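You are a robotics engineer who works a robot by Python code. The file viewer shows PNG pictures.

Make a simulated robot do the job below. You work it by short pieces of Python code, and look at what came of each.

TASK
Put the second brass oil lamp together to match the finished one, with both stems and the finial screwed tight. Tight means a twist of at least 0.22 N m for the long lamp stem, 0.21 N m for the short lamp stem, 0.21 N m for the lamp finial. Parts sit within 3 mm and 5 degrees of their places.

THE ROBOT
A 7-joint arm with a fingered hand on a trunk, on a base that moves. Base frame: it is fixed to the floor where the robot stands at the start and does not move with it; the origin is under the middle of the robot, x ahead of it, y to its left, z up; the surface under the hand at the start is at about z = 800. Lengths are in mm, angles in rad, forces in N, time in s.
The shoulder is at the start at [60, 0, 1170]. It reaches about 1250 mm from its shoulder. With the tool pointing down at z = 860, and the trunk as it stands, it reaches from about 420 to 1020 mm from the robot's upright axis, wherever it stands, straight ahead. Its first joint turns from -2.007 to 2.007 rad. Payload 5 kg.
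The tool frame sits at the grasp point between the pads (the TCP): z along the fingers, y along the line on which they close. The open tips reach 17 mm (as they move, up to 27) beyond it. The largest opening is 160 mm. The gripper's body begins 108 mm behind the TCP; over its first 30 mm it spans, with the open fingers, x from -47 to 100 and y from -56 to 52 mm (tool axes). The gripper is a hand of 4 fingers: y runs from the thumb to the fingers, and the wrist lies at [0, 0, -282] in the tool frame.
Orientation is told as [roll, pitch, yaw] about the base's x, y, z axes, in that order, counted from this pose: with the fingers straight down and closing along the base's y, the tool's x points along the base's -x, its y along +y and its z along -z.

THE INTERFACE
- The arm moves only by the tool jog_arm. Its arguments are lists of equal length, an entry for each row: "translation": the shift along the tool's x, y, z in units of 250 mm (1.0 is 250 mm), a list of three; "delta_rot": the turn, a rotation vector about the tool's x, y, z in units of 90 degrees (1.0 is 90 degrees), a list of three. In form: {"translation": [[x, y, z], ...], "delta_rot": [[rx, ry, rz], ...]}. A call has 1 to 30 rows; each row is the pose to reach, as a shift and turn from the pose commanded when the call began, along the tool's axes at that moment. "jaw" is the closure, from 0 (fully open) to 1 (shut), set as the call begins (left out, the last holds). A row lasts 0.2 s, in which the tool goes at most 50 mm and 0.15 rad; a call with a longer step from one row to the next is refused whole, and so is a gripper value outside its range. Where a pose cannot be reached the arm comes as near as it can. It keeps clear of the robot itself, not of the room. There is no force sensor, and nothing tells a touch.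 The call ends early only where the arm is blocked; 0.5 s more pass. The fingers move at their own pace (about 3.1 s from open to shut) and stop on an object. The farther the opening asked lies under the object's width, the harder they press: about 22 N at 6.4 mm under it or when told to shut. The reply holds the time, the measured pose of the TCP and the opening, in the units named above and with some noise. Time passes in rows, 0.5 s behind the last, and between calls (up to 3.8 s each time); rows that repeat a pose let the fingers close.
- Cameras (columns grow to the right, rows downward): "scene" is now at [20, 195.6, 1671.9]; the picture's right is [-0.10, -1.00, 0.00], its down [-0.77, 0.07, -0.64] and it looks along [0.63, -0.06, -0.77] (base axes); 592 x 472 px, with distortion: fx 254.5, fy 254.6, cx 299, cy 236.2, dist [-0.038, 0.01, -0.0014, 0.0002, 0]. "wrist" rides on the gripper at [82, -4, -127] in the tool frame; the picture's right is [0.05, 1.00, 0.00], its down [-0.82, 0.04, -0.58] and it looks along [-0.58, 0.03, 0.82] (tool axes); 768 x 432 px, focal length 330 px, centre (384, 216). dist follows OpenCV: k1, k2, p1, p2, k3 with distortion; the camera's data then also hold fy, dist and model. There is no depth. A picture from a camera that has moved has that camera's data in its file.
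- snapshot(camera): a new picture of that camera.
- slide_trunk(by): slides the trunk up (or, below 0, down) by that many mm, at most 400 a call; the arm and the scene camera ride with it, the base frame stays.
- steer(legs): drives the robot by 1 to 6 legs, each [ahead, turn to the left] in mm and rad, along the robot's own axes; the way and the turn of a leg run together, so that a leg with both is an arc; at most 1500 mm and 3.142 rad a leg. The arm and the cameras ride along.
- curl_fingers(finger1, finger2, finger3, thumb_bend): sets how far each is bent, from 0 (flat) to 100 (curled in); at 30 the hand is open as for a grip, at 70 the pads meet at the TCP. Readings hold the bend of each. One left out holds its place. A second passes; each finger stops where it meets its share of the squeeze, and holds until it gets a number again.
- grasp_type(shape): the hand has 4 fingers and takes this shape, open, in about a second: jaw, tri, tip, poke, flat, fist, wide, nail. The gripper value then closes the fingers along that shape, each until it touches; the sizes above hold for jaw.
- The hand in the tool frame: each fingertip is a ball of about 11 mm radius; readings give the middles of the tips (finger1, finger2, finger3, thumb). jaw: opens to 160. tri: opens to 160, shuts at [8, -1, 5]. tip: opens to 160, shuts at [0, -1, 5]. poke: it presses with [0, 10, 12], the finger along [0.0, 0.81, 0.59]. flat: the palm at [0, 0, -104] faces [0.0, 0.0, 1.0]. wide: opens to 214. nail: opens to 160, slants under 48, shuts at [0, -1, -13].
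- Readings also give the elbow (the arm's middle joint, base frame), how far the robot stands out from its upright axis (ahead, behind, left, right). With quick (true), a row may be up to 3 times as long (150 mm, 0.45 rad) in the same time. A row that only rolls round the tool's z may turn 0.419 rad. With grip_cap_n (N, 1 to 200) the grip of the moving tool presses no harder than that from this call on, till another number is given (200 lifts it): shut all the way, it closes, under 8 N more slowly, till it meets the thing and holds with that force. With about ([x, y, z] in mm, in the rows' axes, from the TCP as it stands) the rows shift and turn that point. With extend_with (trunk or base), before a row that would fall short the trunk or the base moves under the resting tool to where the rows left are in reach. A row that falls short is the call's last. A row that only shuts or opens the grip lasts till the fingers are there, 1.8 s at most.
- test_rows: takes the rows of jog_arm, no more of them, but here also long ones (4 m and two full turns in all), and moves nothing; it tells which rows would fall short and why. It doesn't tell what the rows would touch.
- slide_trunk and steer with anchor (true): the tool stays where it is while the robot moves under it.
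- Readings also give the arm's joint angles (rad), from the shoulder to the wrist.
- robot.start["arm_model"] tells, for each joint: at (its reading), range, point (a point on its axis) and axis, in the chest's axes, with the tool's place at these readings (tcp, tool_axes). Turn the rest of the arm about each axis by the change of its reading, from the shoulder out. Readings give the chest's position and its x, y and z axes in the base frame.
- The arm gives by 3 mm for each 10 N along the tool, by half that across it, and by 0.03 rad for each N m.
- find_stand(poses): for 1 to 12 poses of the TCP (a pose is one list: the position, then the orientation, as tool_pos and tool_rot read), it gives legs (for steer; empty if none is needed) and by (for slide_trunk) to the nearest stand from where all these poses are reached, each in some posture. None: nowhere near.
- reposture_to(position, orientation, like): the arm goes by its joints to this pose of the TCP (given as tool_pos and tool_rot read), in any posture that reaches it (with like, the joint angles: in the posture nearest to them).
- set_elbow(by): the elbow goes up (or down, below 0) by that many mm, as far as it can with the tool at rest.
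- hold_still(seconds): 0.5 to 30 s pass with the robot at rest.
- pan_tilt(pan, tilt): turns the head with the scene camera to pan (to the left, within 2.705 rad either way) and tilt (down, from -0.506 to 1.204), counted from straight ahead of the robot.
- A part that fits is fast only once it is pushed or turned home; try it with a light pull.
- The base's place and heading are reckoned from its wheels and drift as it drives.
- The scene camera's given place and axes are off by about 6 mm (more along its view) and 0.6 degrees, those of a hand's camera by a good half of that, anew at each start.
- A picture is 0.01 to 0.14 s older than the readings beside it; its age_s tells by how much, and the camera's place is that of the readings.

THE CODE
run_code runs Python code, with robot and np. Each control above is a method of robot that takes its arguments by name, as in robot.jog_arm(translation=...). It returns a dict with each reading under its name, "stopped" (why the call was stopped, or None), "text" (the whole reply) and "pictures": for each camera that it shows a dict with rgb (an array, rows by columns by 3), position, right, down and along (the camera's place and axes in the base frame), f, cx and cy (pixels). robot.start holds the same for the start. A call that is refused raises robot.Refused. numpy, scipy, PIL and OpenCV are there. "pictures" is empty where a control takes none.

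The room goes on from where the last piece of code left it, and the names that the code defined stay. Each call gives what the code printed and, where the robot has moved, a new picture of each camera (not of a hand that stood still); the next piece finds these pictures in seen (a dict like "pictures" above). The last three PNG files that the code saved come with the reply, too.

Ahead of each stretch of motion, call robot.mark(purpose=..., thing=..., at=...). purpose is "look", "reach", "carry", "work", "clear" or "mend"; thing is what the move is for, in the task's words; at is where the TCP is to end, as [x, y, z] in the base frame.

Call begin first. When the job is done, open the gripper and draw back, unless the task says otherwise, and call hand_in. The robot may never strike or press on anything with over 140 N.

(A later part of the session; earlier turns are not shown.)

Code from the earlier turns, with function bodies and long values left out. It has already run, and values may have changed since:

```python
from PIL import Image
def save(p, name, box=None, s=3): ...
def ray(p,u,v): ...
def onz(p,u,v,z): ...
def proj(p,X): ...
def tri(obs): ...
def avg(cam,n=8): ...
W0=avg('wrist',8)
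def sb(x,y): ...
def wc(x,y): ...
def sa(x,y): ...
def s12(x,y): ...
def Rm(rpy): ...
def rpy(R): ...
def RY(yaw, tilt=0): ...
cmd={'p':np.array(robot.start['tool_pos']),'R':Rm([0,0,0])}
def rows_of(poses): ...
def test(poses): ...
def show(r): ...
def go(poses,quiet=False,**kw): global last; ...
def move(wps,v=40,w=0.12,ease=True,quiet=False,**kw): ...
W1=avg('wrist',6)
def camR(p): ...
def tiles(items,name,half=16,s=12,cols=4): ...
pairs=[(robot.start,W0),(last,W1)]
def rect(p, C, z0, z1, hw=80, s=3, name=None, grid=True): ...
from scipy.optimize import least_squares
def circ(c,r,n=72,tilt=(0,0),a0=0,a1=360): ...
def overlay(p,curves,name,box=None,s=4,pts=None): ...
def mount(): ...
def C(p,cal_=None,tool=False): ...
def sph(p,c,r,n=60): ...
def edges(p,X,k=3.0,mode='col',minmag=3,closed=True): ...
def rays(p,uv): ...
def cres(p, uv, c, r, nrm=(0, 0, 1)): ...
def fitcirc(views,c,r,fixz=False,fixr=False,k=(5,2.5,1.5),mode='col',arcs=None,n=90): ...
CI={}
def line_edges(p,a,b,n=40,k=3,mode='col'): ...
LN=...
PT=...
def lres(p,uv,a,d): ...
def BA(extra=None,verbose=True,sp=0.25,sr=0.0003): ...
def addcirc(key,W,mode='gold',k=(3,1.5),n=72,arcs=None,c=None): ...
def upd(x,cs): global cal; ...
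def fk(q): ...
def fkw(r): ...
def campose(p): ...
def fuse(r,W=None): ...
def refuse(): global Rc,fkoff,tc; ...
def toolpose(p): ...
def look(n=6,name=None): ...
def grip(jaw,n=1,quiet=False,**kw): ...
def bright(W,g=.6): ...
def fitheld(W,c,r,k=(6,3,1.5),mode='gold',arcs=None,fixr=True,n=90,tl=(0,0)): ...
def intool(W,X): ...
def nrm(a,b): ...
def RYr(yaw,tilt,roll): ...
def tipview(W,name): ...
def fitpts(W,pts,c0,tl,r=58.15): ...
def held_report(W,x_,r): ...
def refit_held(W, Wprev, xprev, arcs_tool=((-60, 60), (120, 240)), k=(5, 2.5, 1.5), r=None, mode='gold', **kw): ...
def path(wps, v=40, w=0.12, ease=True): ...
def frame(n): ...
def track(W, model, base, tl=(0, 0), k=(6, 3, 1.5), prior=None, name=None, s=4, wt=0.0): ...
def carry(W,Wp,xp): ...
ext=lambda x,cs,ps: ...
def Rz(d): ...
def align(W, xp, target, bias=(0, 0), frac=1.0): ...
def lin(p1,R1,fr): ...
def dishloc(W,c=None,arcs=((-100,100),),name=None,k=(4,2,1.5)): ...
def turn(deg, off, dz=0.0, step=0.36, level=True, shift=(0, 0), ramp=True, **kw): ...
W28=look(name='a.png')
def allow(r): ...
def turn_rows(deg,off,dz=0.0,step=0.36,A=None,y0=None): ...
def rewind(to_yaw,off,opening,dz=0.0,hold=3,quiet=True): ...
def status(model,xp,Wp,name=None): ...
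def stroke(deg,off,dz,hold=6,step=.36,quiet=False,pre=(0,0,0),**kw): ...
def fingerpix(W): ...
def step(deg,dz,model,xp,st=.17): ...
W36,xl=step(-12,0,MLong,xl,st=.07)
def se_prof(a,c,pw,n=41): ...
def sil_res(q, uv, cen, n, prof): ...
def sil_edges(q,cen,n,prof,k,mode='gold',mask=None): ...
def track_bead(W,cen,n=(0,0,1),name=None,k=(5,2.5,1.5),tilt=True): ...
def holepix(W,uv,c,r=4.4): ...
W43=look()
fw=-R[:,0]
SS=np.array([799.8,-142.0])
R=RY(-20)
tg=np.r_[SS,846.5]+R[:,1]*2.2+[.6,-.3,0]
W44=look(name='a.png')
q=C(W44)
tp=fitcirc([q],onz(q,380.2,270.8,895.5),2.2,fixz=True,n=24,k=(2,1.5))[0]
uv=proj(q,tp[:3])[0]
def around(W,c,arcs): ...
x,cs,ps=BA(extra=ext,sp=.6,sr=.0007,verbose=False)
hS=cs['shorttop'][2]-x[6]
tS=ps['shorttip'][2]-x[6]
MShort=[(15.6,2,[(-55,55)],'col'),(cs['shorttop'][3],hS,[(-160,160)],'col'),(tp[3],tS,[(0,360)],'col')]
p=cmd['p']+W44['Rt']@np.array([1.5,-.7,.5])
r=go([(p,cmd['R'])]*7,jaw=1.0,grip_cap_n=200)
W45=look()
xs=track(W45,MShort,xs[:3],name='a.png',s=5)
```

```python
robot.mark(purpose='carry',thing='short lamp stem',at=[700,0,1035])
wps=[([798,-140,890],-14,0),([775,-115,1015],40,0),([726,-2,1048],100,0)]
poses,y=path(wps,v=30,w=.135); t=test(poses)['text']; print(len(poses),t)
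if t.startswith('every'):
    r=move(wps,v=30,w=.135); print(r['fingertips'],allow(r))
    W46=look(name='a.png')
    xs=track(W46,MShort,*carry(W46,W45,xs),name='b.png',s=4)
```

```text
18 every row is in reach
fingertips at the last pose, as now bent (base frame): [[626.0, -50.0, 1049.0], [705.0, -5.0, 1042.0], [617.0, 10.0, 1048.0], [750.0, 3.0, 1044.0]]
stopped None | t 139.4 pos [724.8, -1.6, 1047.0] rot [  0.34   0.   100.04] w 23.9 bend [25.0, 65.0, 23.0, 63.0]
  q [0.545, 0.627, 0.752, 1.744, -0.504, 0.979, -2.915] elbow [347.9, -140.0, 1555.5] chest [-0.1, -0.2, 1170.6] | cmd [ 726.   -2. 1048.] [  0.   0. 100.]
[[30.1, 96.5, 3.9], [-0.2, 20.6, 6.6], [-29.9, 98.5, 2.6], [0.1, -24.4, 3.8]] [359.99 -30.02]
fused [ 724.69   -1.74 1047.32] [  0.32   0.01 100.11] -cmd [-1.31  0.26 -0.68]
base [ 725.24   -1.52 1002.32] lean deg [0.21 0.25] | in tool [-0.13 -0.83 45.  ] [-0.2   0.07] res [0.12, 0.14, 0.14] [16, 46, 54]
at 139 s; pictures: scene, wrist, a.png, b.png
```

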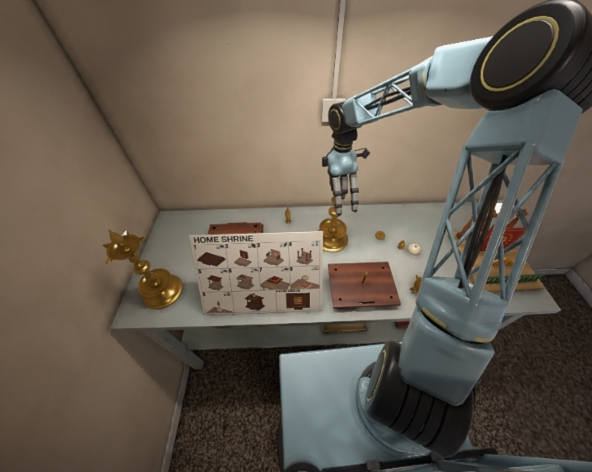

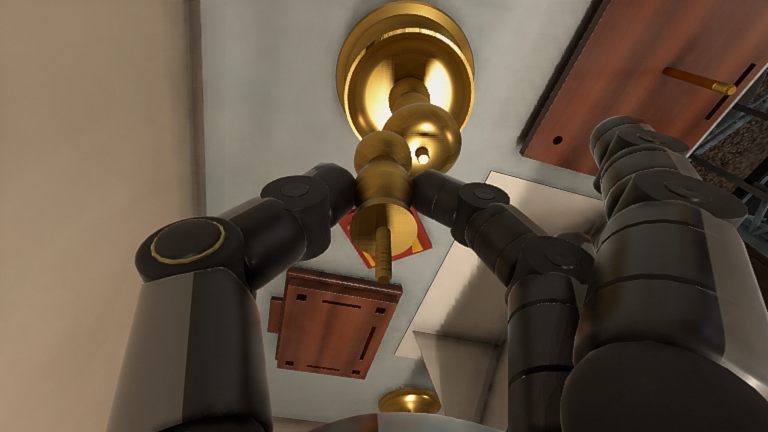

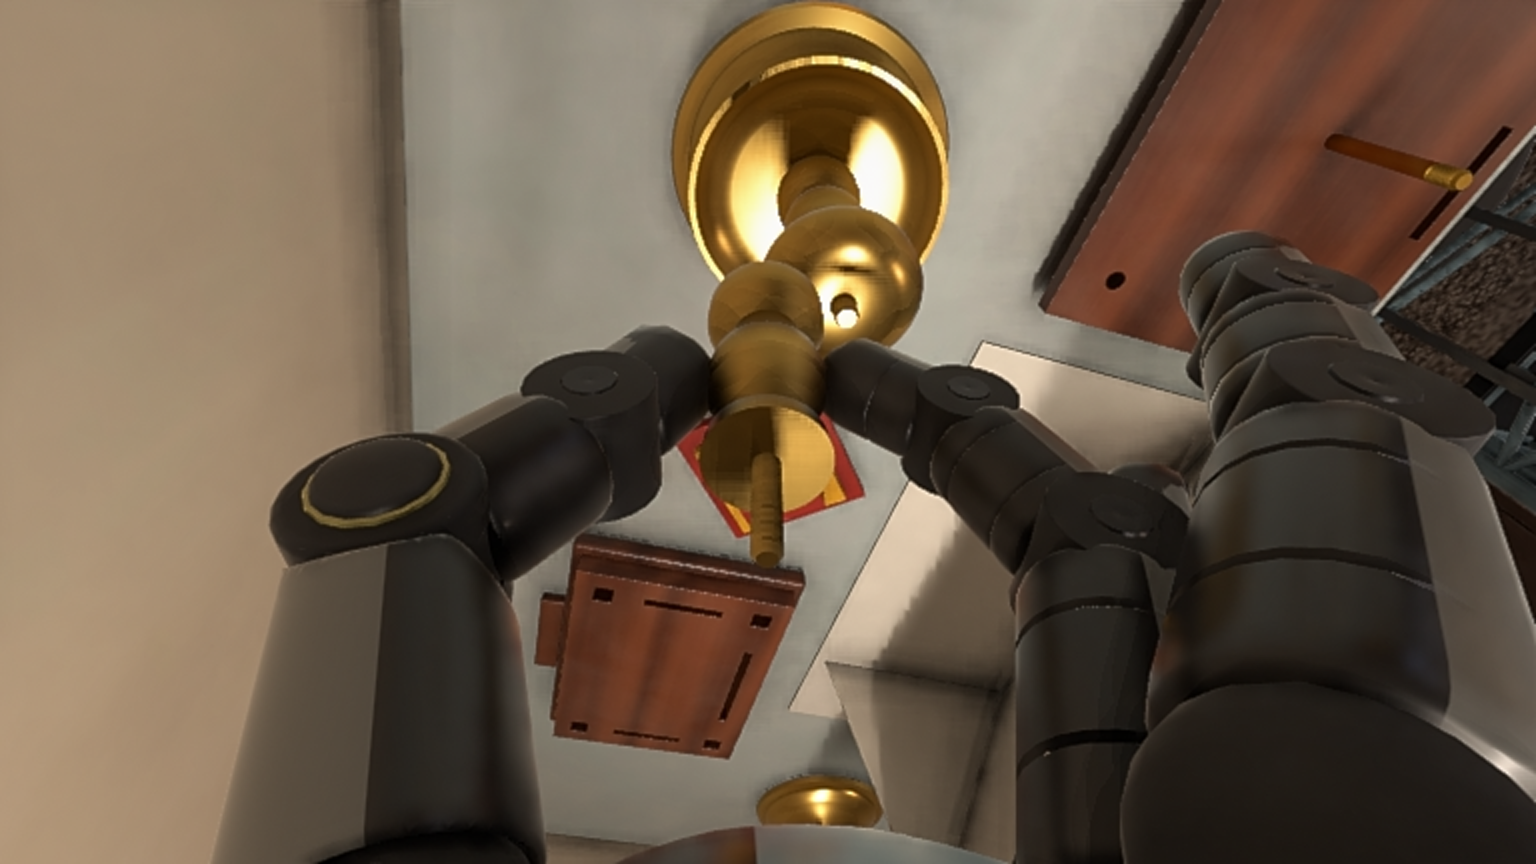

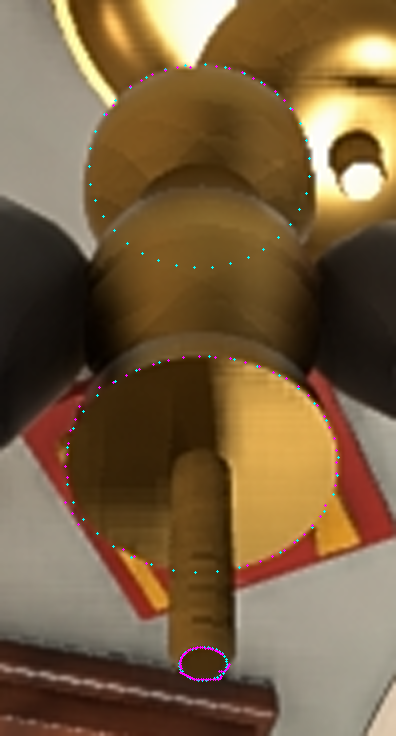

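```python
q=C(W46)
MRef=[(2.97,129.3,[(0,360)],'col'),(58.17,10.8,[(-100,100)],'col')]
xr=track(W46,MRef,[699.8,0,862.9],k=(3,2,1.5),wt=3000,name='b.png',s=5)
ZT=992.2
tp=fitcirc([q],onz(q,423,158.7,ZT),3.0,fixz=True,n=24,k=(2,1.5))[0]; print('tip',tp)
def beadloc(W,c,name=None,k=(4,2,1.5),mask=None,fixz=True,mode='col'):
    q=C(W); y=np.array(c,float); prof=se_prof(27.0,12.6,2.55); z0=y[2]
    for kk in k:
        c2=proj(q,y)[0]
        E=sil_edges(q,y,[0,0,1],prof,kk,mode=mode,mask=mask or (lambda E: E[:,1]<c2[1]+5))
        s=least_squares(lambda y: np.r_[sil_res(q,E,y,[0,0,1],prof),(y[2]-z0)*(10 if fixz else .01)],y,loss='soft_l1',f_scale=.3,jac='3-point'); y=s.x
    if name: overlay(bright(q),[sil_res(q,None,y,[0,0,1],prof)[1]],name,s=7,pts=E)
    return y,float(np.median(np.abs(s.fun)))
b46=beadloc(W46,[tp[0],tp[1],970.3],mask=lambda E:(E[:,0]>412)|(E[:,1]<126)); print('bead',b46)
p1,R1=align(W46,xs,[tp[0],tp[1],ZT+2],frac=0)
poses=lin(p1,R1,[.25,.65,.93,1]); 
for i,dz in enumerate([2,4,2.5,0]): poses[i]=(poses[i][0]+[0,0,dz],poses[i][1])
r=go(poses)
W47=look()
xs=track(W47,MShort,*carry(W47,W46,xs))
b47=beadloc(W47,b46[0],name='a.png'); print('bead',b47)
xr2=track(W47,MRef[1:],xr[:3],k=(3,2,1.5),wt=3000,prior=lambda y: np.array([(y[2]-xr[2])*1.]))
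print('stem-stud by bead',xs[:3]-(tp[:3]+b47[0]-b46[0]),'by dish',xs[:3]-(tp[:3]+xr2[:3]-xr[:3]))
```

```text
base [699.54  -0.01 863.57] lean deg [-0. -0.] | in tool [ -6.14  23.43 183.89] [0.01 0.32] res [0.25, 0.1] [59, 29]
tip [699.38   0.3  992.2    3.08]
bead (array([699.36,   0.17, 970.3 ]), 0.2271405417707797)
stopped None | t 140.7 pos [699.8, -1.0, 1039.1] rot [ 0.23 -0.11 99.92] w 23.9 bend [25.0, 65.0, 23.0, 63.0]
  q [0.611, 0.618, 0.822, 1.82, -0.546, 0.953, -2.862] elbow [336.6, -155.5, 1560.1] chest [0.5, 0.2, 1170.2] | cmd [ 700.14   -0.18 1039.88] [  0.   0. 100.]
fused [ 699.28   -1.37 1039.3 ] [ 0.3  -0.09 99.86] -cmd [-0.87 -1.19 -0.58]
base [699.72  -1.07 993.93] lean deg [0.24 0.33] | in tool [-0.15 -0.73 45.37] [-0.37  0.  ] res [0.18, 0.19, 0.22] [15, 49, 53]
bead (array([699.76,  -0.48, 970.3 ]), 0.349396759317699)
base [697.99   2.04 858.47] lean deg [0. 0.] | in tool [ -3.3   -0.27 180.83] [-0.09  0.3 ] res [0.36] [28]
stem-stud by bead [-0.06 -0.72  1.73] by dish [ 1.88 -3.42  6.83]
at 141 s; pictures: scene, wrist, b.png, a.png
```

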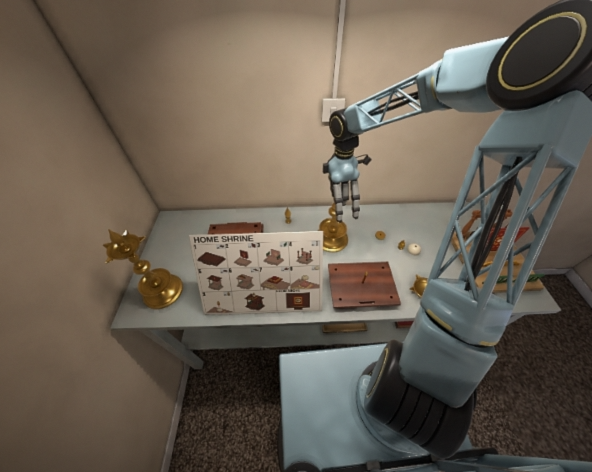

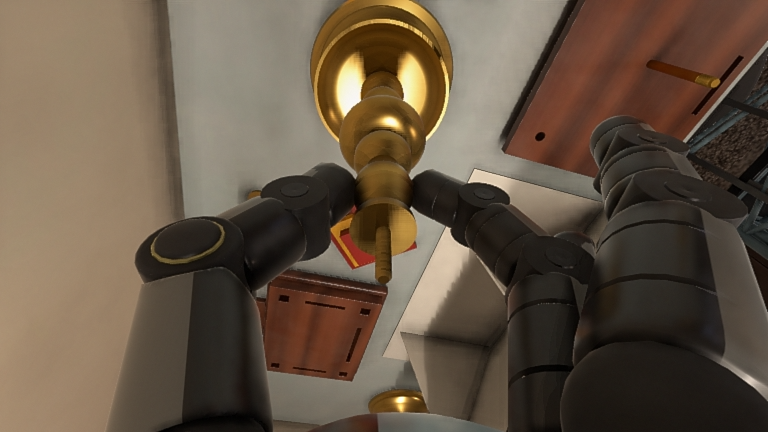

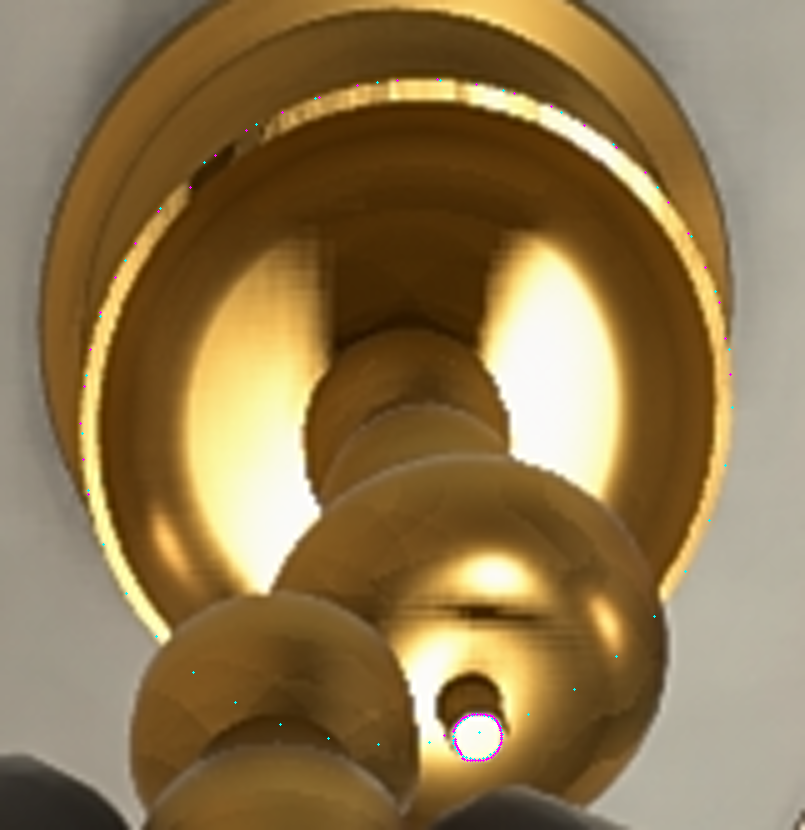

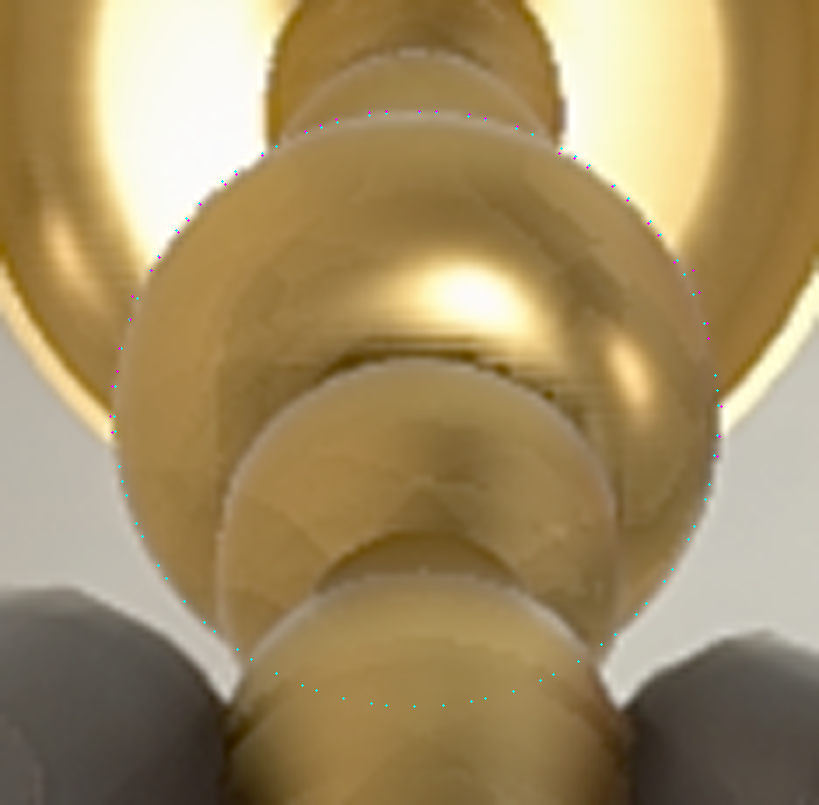

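```python
p=cmd['p']+[0,.6,0]
r=go([(p+[0,0,z],cmd['R']) for z in (0,-1.5,-3.5,-5.5,-7.3)]); print(r['fingertips'])
W48=look()
xs=track(W48,MShort,*carry(W48,W47,xs))
b=beadloc(W48,b47[0],fixz=True)[0]; b2=beadloc(W48,b47[0],fixz=False)[0]; print('bead',b,b2,'stem-bead',xs[:3]-b, beadloc(W47,b47[0],fixz=False)[0])
```

```text
stopped None | t 141.9 pos [700.2, -0.7, 1032.4] rot [ 0.34 -0.11 99.92] w 23.0 bend [25.0, 65.0, 23.0, 64.0]
  q [0.606, 0.627, 0.817, 1.822, -0.555, 0.944, -2.857] elbow [335.0, -155.7, 1558.4] chest [0.8, 0.1, 1170.2] | cmd [ 700.14    0.42 1032.58] [  0.   0. 100.]
[[30.1, 96.5, 3.9], [-0.2, 20.6, 6.6], [-29.9, 98.5, 2.6], [0.1, -24.4, 3.8]]
fused [ 700.09   -0.41 1032.77] [ 0.33 -0.13 99.87] -cmd [-0.05 -0.84  0.2 ]
base [700.23  -0.09 987.34] lean deg [0.05 0.14] | in tool [-0.19 -0.45 45.43] [-0.26  0.26] res [0.23, 0.12, 0.21] [17, 47, 52]
bead [700.3    0.25 970.31] [700.37  -0.06 971.64] stem-bead [-0.07 -0.34 17.04] [699.8   -0.71 971.33]
at 142 s; pictures: scene, wrist
```

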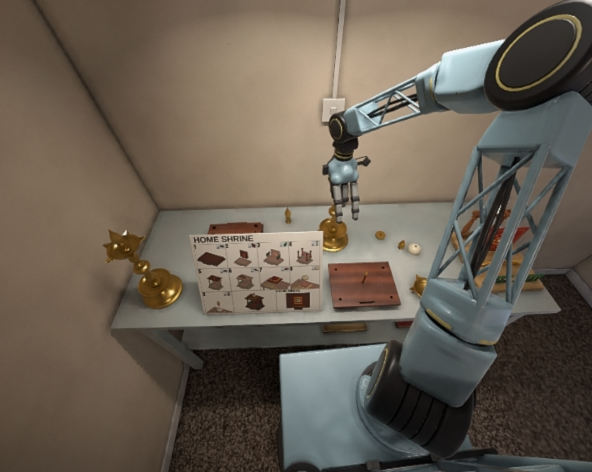

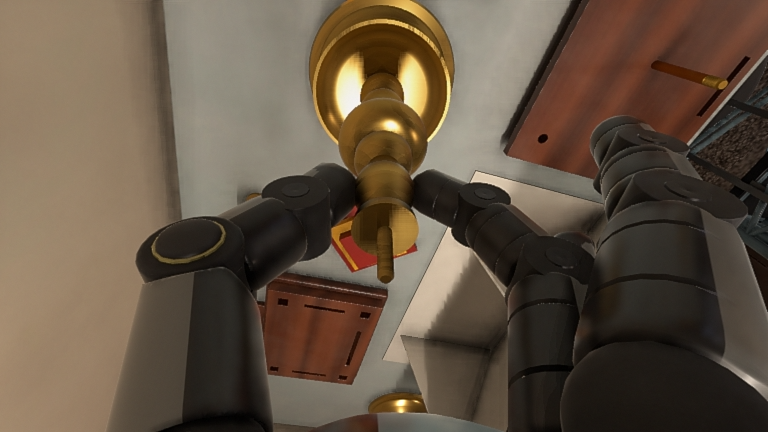

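```python
robot.mark(purpose='work',thing='short lamp stem',at=[700,0,1028])
OFF=[-.25,-.7,5]
r=stroke(-388,OFF,-1.4,hold=1,pre=(0,0,-.9)); print(r['fingertips'],allow(r))
def status2(model,xp,ref,name=None,dz=-1):
    W=look(); xn=track(W,model,xp[:3]+[0,0,dz],(0,0),name=name,s=4)
    b=beadloc(W,ref,fixz=False); print('   bead',b,'stem-bead',xn[:3]-b[0]); return W,xn
BD=np.array([700,0,971.])
W49,xs=status2(MShort,xs,BD,name='a.png')
```

```text
stopped None | t 146.5 pos [699.4, -0.9, 1031.5] rot [-0.17 -0.06 71.62] w 23.3 bend [25.0, 65.0, 23.0, 64.0]
  q [-0.634, 0.642, -0.855, 1.829, 0.592, 0.944, 2.978] elbow [338.8, 162.6, 1552.4] chest [0.6, 0.0, 1170.5] | cmd [ 700.05    0.77 1030.28] [ 0.  0. 72.]
[[30.1, 96.5, 3.9], [-0.2, 20.6, 6.6], [-29.9, 98.5, 2.6], [0.1, -24.4, 3.8]] [  20.   -359.99]
fused [ 699.97    0.09 1031.73] [-0.14 -0.04 71.58] -cmd [-0.08 -0.68  1.46]
base [700.41   0.14 986.04] lean deg [-0.02  0.15] | in tool [-0.16 -0.29 45.7 ] [-0.18 -0.08] res [0.22, 0.15, 0.14] [18, 50, 54]
   bead (array([700.35,   0.15, 971.25]), 0.274206105343751) stem-bead [ 0.07 -0.   14.79]
at 147 s; pictures: scene, wrist, a.png
```

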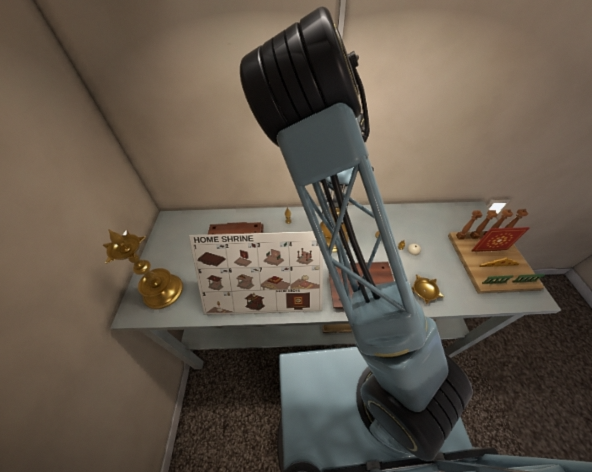

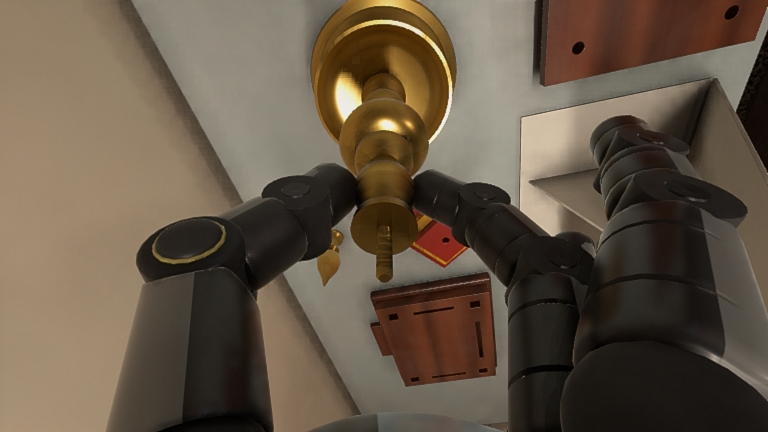

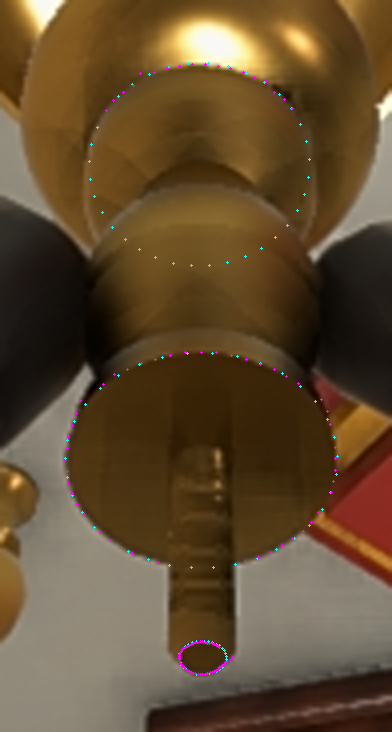

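```python
def lag(W): return (np.degrees(rpy(W['Rt'])[2])-cmd['yaw']+180)%360-180
r=rewind(100,OFF,40,dz=1.0)
r=stroke(-380,OFF,-1.5,jaw=1.0); print(r['fingertips'])
W50,xs=status2(MShort,xs,BD); print('lag',lag(W50))
if not r['stopped'] and r['gripper_width']>18 and lag(W50)<0 and xs[2]>984.2:
    r=rewind(100,OFF,40,dz=0.2)
    r=stroke(-380,OFF,-1.5,jaw=1.0); print(r['fingertips'])
    W51,xs=status2(MShort,xs,BD,name='a.png'); print('lag',lag(W51))
```

```text
stopped None | t 159.4 pos [701.2, -0.0, 1029.2] rot [ 0.11 -0.17 79.41] w 23.4 bend [26.0, 65.0, 27.0, 64.0]
  q [-0.618, 0.637, -0.834, 1.827, 0.581, 0.941, 2.847] elbow [341.0, 158.6, 1553.2] chest [0.9, 0.1, 1170.0] | cmd [ 700.06    0.67 1029.78] [ 0.  0. 80.]
[[30.6, 95.3, 4.2], [-0.2, 21.6, 6.2], [-30.4, 94.7, 4.0], [-0.2, -24.6, 3.4]]
fused [ 700.47    0.7  1029.22] [ 0.06 -0.17 79.55] -cmd [ 0.42  0.03 -0.56]
base [700.24   0.41 984.44] lean deg [-0.    0.15] | in tool [ 0.46  0.13 44.78] [-0.32  0.09] res [0.25, 0.13, 0.24] [17, 49, 46]
   bead (array([700.2 ,   0.36, 970.68]), 0.26929338234879197) stem-bead [ 0.04  0.04 13.76]
lag -0.4519173373162175
stopped None | t 172.2 pos [699.7, -0.5, 1027.5] rot [-0.34 -0.11 79.7 ] w 26.5 bend [18.0, 65.0, 23.0, 63.0]
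  q [-0.593, 0.618, -0.794, 1.836, 0.553, 0.915, 2.866] elbow [338.8, 148.9, 1560.1] chest [0.6, 0.5, 1170.3] | cmd [ 700.06    0.67 1028.48] [ 0.  0. 80.]
[[30.5, 103.0, 1.5], [-0.1, 21.7, 4.9], [-30.7, 99.1, 2.7], [0.5, -25.1, 2.8]]
fused [ 699.42    0.51 1028.28] [-0.38 -0.19 79.69] -cmd [-0.64 -0.16 -0.2 ]
base [699.76  -0.27 983.16] lean deg [-0.05  0.06] | in tool [ 0.86 -0.18 45.11] [-0.24 -0.32] res [0.2, 0.12, 0.2] [17, 51, 54]
   bead (array([699.7 ,  -0.4 , 970.72]), 0.26850539961505504) stem-bead [ 0.06  0.12 12.45]
lag -0.31174050988011004
at 172 s; pictures: scene, wrist, a.png
```

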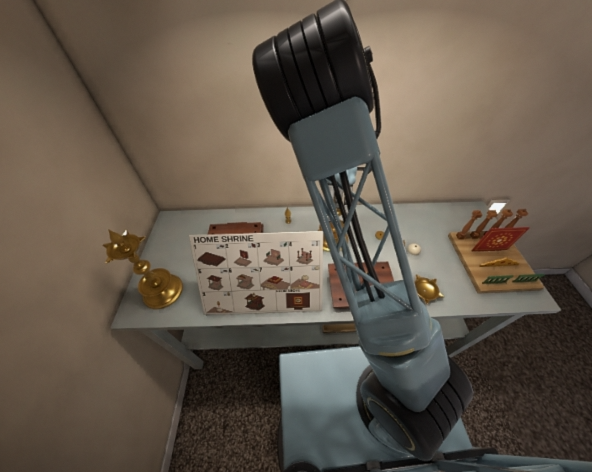

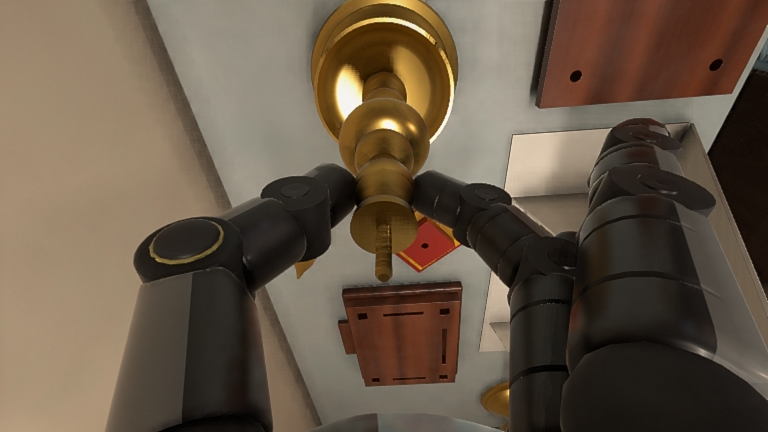

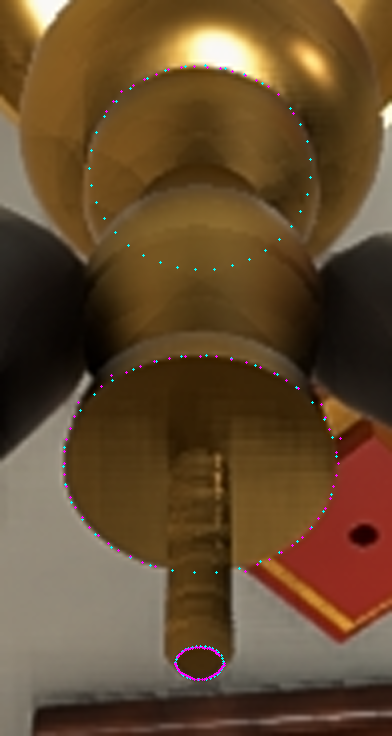

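```python
r=rewind(-60,OFF,40,dz=0.0)
r=stroke(-35,OFF,-.9,jaw=1.0,step=.12,hold=7); print(r['fingertips'])
W52,xs=status2(MShort,xs,BD,dz=0); print('lag',lag(W52))
def tighten(model,xp,ref,steps,limit=.15,dz=-.1):
    for a in steps:
        r=stroke(-a,OFF,dz,hold=0,step=.15,quiet=True)
        W=look(4); xp=track(W,model,xp[:3],(0,0)); L=lag(W)
        print('   yaw',cmd['yaw'],'lag %.2f'%L,'w',r['gripper_width'],r['bend'],r['stopped'])
        if L>limit or r['stopped']: break
    return W,xp
if lag(W52)<0.05: W53,xs=tighten(MShort,xs,BD,[35,35,35,35],limit=0.0)
```

```text
stopped None | t 181.1 pos [701.1, 1.2, 1027.1] rot [  0.23   0.06 -94.88] w 22.4 bend [19.0, 65.0, 22.0, 63.0]
  q [-0.024, 0.489, -0.03, 1.829, 0.023, 0.82, 0.07] elbow [331.8, 5.6, 1590.6] chest [0.8, 0.3, 1170.3] | cmd [ 701.51    0.98 1027.58] [  0.   0. -95.]
[[29.8, 101.7, 1.4], [0.7, 19.6, 5.6], [-29.1, 100.1, 3.4], [-0.6, -25.7, 4.0]]
fused [ 701.51    0.99 1027.63] [  0.21   0.14 -94.91] -cmd [0.01 0.01 0.05]
base [700.22  -0.5  983.56] lean deg [-0.04 -0.14] | in tool [-1.7  -1.33 44.07] [-0.    0.18] res [0.32, 0.16, 0.21] [17, 49, 54]
   bead (array([700.31,   0.17, 971.35]), 0.2901476646981216) stem-bead [-0.1  -0.67 12.21]
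lag 0.09190844443827473
at 181 s; pictures: scene, wrist
```

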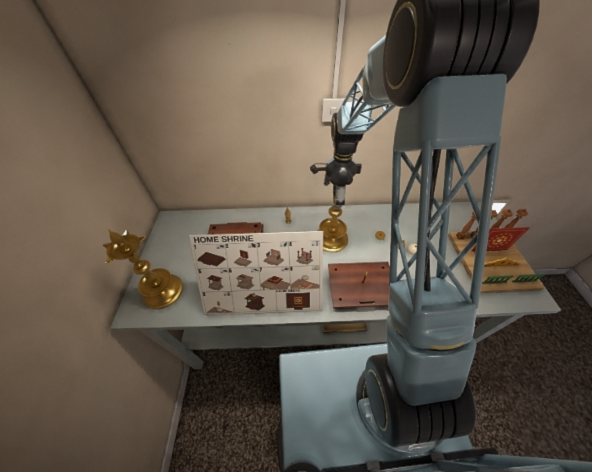

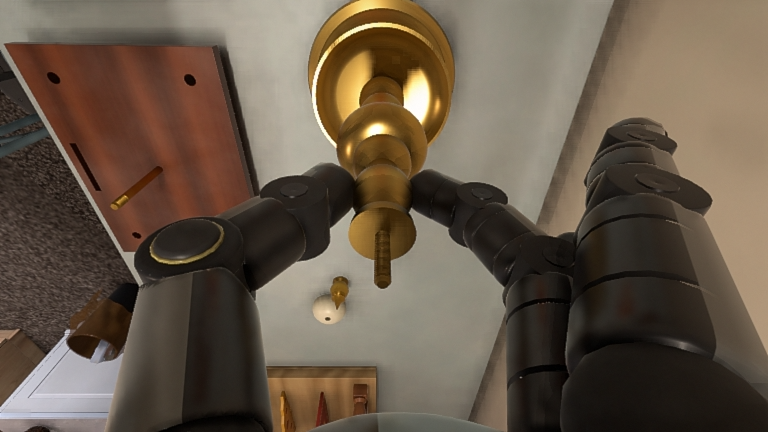

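```python
W53,xs=tighten(MShort,xs,BD,[15,15,15],limit=0.62)
```

```text
fused [ 700.81    1.15 1027.4 ] [   0.26    0.13 -109.83] -cmd [-0.72  0.36 -0.08]
base [699.71  -0.1  983.35] lean deg [-0.15 -0.09] | in tool [-1.65 -0.81 44.04] [-0.01  0.15] res [0.27, 0.15, 0.13] [18, 47, 56]
   yaw -110 lag 0.17 w 22.4 [19.0, 65.0, 22.0, 63.0] None
fused [ 701.28    0.7  1027.14] [   0.01   -0.03 -125.03] -cmd [-0.23  0.1  -0.24]
base [699.82  -0.46 983.11] lean deg [-0.28  0.04] | in tool [-1.76 -0.54 44.03] [-0.15 -0.25] res [0.22, 0.14, 0.22] [18, 49, 45]
   yaw -125 lag -0.03 w 22.3 [19.0, 65.0, 22.0, 64.0] None
fused [ 701.22    0.61 1027.28] [   0.16    0.03 -140.22] -cmd [-0.22  0.19  0.  ]
base [699.64  -0.2  983.23] lean deg [-0.05  0.05] | in tool [-1.75 -0.51 44.04] [0.03 0.09] res [0.2, 0.15, 0.18] [18, 48, 43]
   yaw -140 lag -0.22 w 22.1 [19.0, 65.0, 22.0, 64.0] None
at 183 s; pictures: scene, wrist
```

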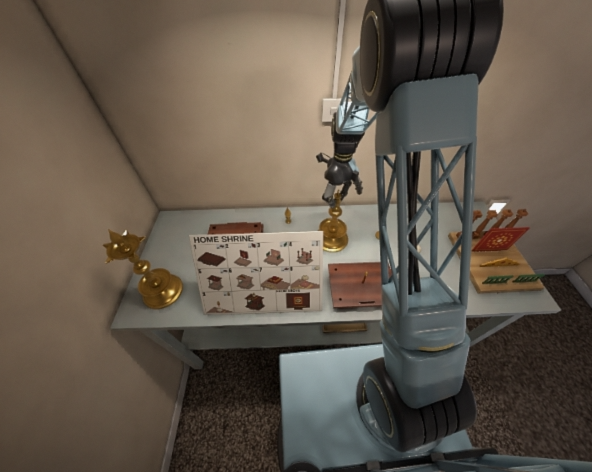

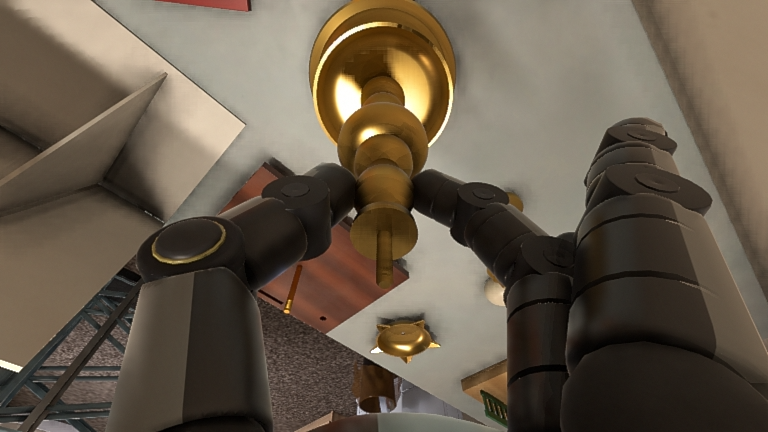

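```python
W54,xs=tighten(MShort,xs,BD,[30,30,30,30],limit=0.22,dz=-.2)
print(beadloc(W54,BD,fixz=False),xs[:3])
```

```text
fused [ 701.51    0.45 1026.64] [   0.18    0.17 -170.16] -cmd [ 0.36  0.31 -0.44]
base [700.32   0.07 982.93] lean deg [-0.24  0.08] | in tool [-1.38  0.03 43.71] [-0.05  0.06] res [0.21, 0.15, 0.05] [18, 50, 60]
   yaw -170 lag -0.16 w 22.0 [19.0, 65.0, 22.0, 64.0] None
fused [ 701.32   -0.35 1026.86] [  0.28   0.19 159.88] -cmd [ 0.53 -0.4  -0.01]
base [699.96  -0.18 982.87] lean deg [-0.23  0.2 ] | in tool [-1.48  0.09 43.99] [-0.09  0.17] res [0.22, 0.13, 0.2] [17, 50, 54]
   yaw -200 lag -0.12 w 22.1 [19.0, 65.0, 23.0, 64.0] None
fused [ 700.82   -0.95 1026.52] [  0.2    0.26 130.16] -cmd [ 0.41 -1.1  -0.16]
base [700.17  -0.02 982.54] lean deg [-0.18  0.31] | in tool [-1.33 -0.26 43.98] [-0.09  0.14] res [0.26, 0.14, 0.16] [17, 48, 55]
   yaw -230 lag 0.16 w 22.7 [19.0, 65.0, 28.0, 64.0] None
fused [ 699.52   -1.13 1026.25] [  0.07  -0.15 100.02] -cmd [-0.62 -1.55 -0.23]
base [699.78   0.24 982.47] lean deg [-0.09 -0.02] | in tool [-1.19 -0.55 43.78] [-0.15  0.17] res [0.13, 0.17, 0.2] [16, 48, 50]
   yaw -260 lag 0.02 w 22.6 [19.0, 65.0, 28.0, 64.0] None
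(array([699.76,   0.  , 971.53]), 0.3410377385563379) [699.78   0.24 982.47]
at 189 s; pictures: scene, wrist
```

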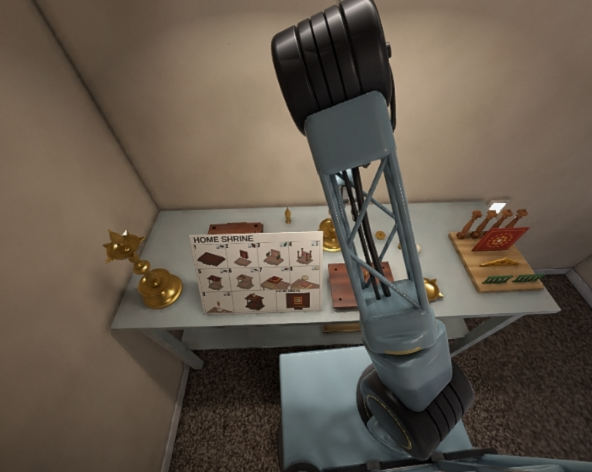

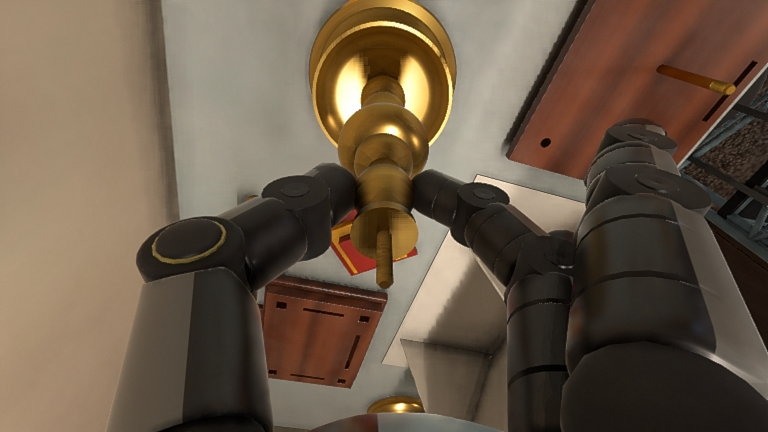

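```python
OFF=[-.3,-.9,5]
r=rewind(-70,OFF,40,dz=0.9)
r=stroke(-30,OFF,-.8,jaw=1.0,step=.12,hold=8); print(r['fingertips'])
W55,xs=status2(MShort,xs,BD,dz=0); print('lag',lag(W55))
if lag(W55)<0.3: W56,xs=tighten(MShort,xs,BD,[30,30,30,30],limit=0.3)
```

```text
stopped None | t 197.1 pos [700.9, 1.4, 1026.1] rot [ -0.06   0.06 -99.81] w 25.1 bend [27.0, 65.0, 19.0, 64.0]
  q [-0.038, 0.492, -0.047, 1.826, 0.03, 0.826, 0.148] elbow [332.6, 7.3, 1591.5] chest [0.5, 0.4, 1170.4] | cmd [ 701.92    1.01 1026.58] [   0.    0. -100.]
[[29.6, 95.1, 4.7], [0.1, 21.1, 5.4], [-30.6, 101.2, 3.0], [0.4, -25.3, 4.3]]
fused [ 700.52    0.83 1026.99] [ -0.11  -0.02 -99.81] -cmd [-1.39 -0.19  0.41]
base [699.91  -0.55 982.47] lean deg [-0.09 -0.11] | in tool [-1.45 -0.28 44.52] [-0.14 -0.18] res [0.2, 0.16, 0.2] [17, 46, 52]
   bead (array([699.89,   0.32, 971.27]), 0.37188742980446676) stem-bead [ 0.02 -0.87 11.2 ]
lag 0.18686934997700178
fused [ 700.85    1.5  1026.79] [  -0.06    0.04 -129.97] -cmd [-1.01  0.98  0.32]
base [699.73   0.43 982.34] lean deg [-0.12  0.04] | in tool [-1.57 -0.13 44.46] [-0.   -0.17] res [0.23, 0.14, 0.15] [18, 49, 49]
   yaw -130 lag 0.03 w 24.7 [27.0, 65.0, 19.0, 64.0] None
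fused [ 700.86    1.34 1026.67] [  -0.02    0.09 -160.09] -cmd [-0.71  1.2   0.29]
base [699.75   0.81 982.5 ] lean deg [-0.05  0.01] | in tool [-1.29  0.13 44.17] [ 0.04 -0.05] res [0.18, 0.18, 0.1] [18, 50, 60]
   yaw -160 lag -0.09 w 24.6 [27.0, 65.0, 19.0, 64.0] None
fused [ 700.91    0.2  1026.61] [  0.11   0.35 170.11] -cmd [-0.21  0.27  0.33]
base [699.66   0.07 982.18] lean deg [-0.2   0.08] | in tool [-1.48  0.26 44.42] [0.14 0.07] res [0.14, 0.14, 0.13] [18, 51, 60]
   yaw -190 lag 0.11 w 24.6 [27.0, 65.0, 19.0, 64.0] None
fused [ 701.18    0.17 1026.93] [  0.05   0.07 140.4 ] -cmd [0.56 0.18 0.76]
base [700.16   0.66 982.24] lean deg [-0.23  0.13] | in tool [-1.15  0.23 44.69] [-0.19  0.1 ] res [0.25, 0.18, 0.15] [17, 49, 56]
   yaw -220 lag 0.40 w 24.6 [27.0, 65.0, 19.0, 64.0] None
at 202 s; pictures: scene, wrist
```

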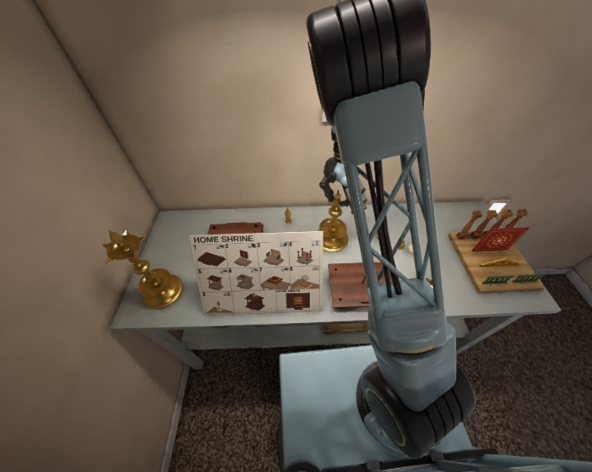

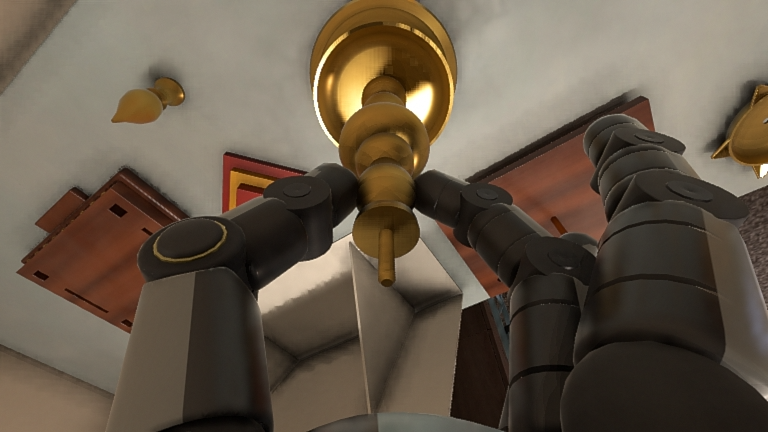

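```python
W57,xs=tighten(MShort,xs,BD,[10,10,10],limit=0.7,dz=-.1)
```

```text
fused [ 700.75    0.68 1026.39] [  0.03   0.35 130.62] -cmd [0.27 0.61 0.31]
base [700.04   1.02 981.85] lean deg [-0.19  0.24] | in tool [-1.    0.3  44.53] [0.05 0.02] res [0.22, 0.12, 0.17] [15, 48, 55]
   yaw -230 lag 0.62 w 24.6 [27.0, 65.0, 19.0, 64.0] None
fused [ 700.81   -0.14 1025.64] [ -0.06   0.28 120.51] -cmd [ 0.46 -0.31 -0.34]
base [700.42   0.34 981.16] lean deg [-0.17  0.14] | in tool [-0.83  0.14 44.48] [0.07 0.02] res [0.22, 0.12, 0.22] [16, 49, 51]
   yaw -240 lag 0.51 w 24.6 [27.0, 65.0, 19.0, 64.0] None
fused [ 699.99   -0.04 1025.4 ] [ -0.13   0.06 110.43] -cmd [-0.24 -0.32 -0.48]
base [699.73   0.18 981.1 ] lean deg [-0.07  0.08] | in tool [-0.34  0.27 44.29] [-0.04 -0.09] res [0.18, 0.14, 0.24] [18, 47, 53]
   yaw -250 lag 0.43 w 24.6 [27.0, 65.0, 19.0, 64.0] None
at 205 s; pictures: scene, wrist
```

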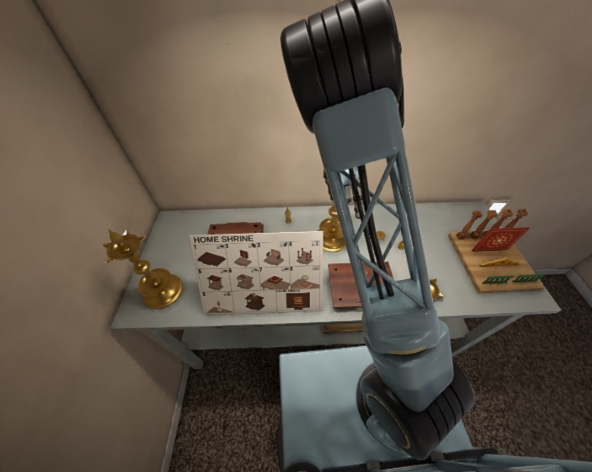

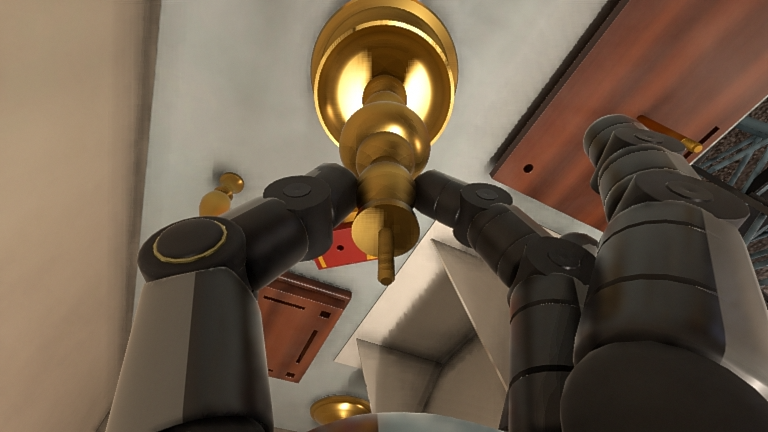

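```python
Ws=[W for r,W in pairs[-5:]]
ims=[overlay(bright(W,.7),[],None,box=(345,195,425,295),s=4) for W in Ws]
Image.fromarray(np.hstack(ims)).save('a.png')
G=[W36,W46,W50,W52,W57]
ims=[overlay(bright(W,.5),[],None,box=(230,150,540,290),s=2) for W in G]+[np.zeros((280,620,3),np.uint8)]
Image.fromarray(np.vstack([np.hstack(ims[i:i+2]) for i in (0,2,4)])).save('b.png')
FREF=(W46,[(292,190,22),(484,191,18)])
for n,W in zip('46 49 50 51 52 54 55 56 57'.split(),(W46,W49,W50,W51,W52,W54,W55,W56,W57)): print(n,fingerpix(W))
ims=[overlay(bright(W,.7),[],None,box=(300,0,470,150),s=3) for W in Ws[-3:]]
Image.fromarray(np.hstack(ims)).save('c.png')
```

```text
46 [(0.25, 0.0, 0.98), (0.0, 0.0, 0.99)]
49 [(1.25, 0.0, 0.92), (0.75, 0.0, 0.97)]
50 [(3.0, -0.25, 0.9), (1.75, 0.25, 0.92)]
51 [(0.5, 0.5, 0.92), (1.75, 0.5, 0.94)]
52 [(-0.5, 0.0, 0.91), (-2.0, -0.25, 0.94)]
54 [(1.0, 0.0, 0.94), (-0.25, 0.0, 0.96)]
55 [(1.0, 0.25, 0.91), (1.5, 0.25, 0.95)]
56 [(2.0, 0.0, 0.74), (2.75, 0.0, 0.68)]
57 [(2.25, 0.25, 0.94), (2.25, 0.25, 0.91)]
at 205 s; pictures: a.png, b.png, c.png
```

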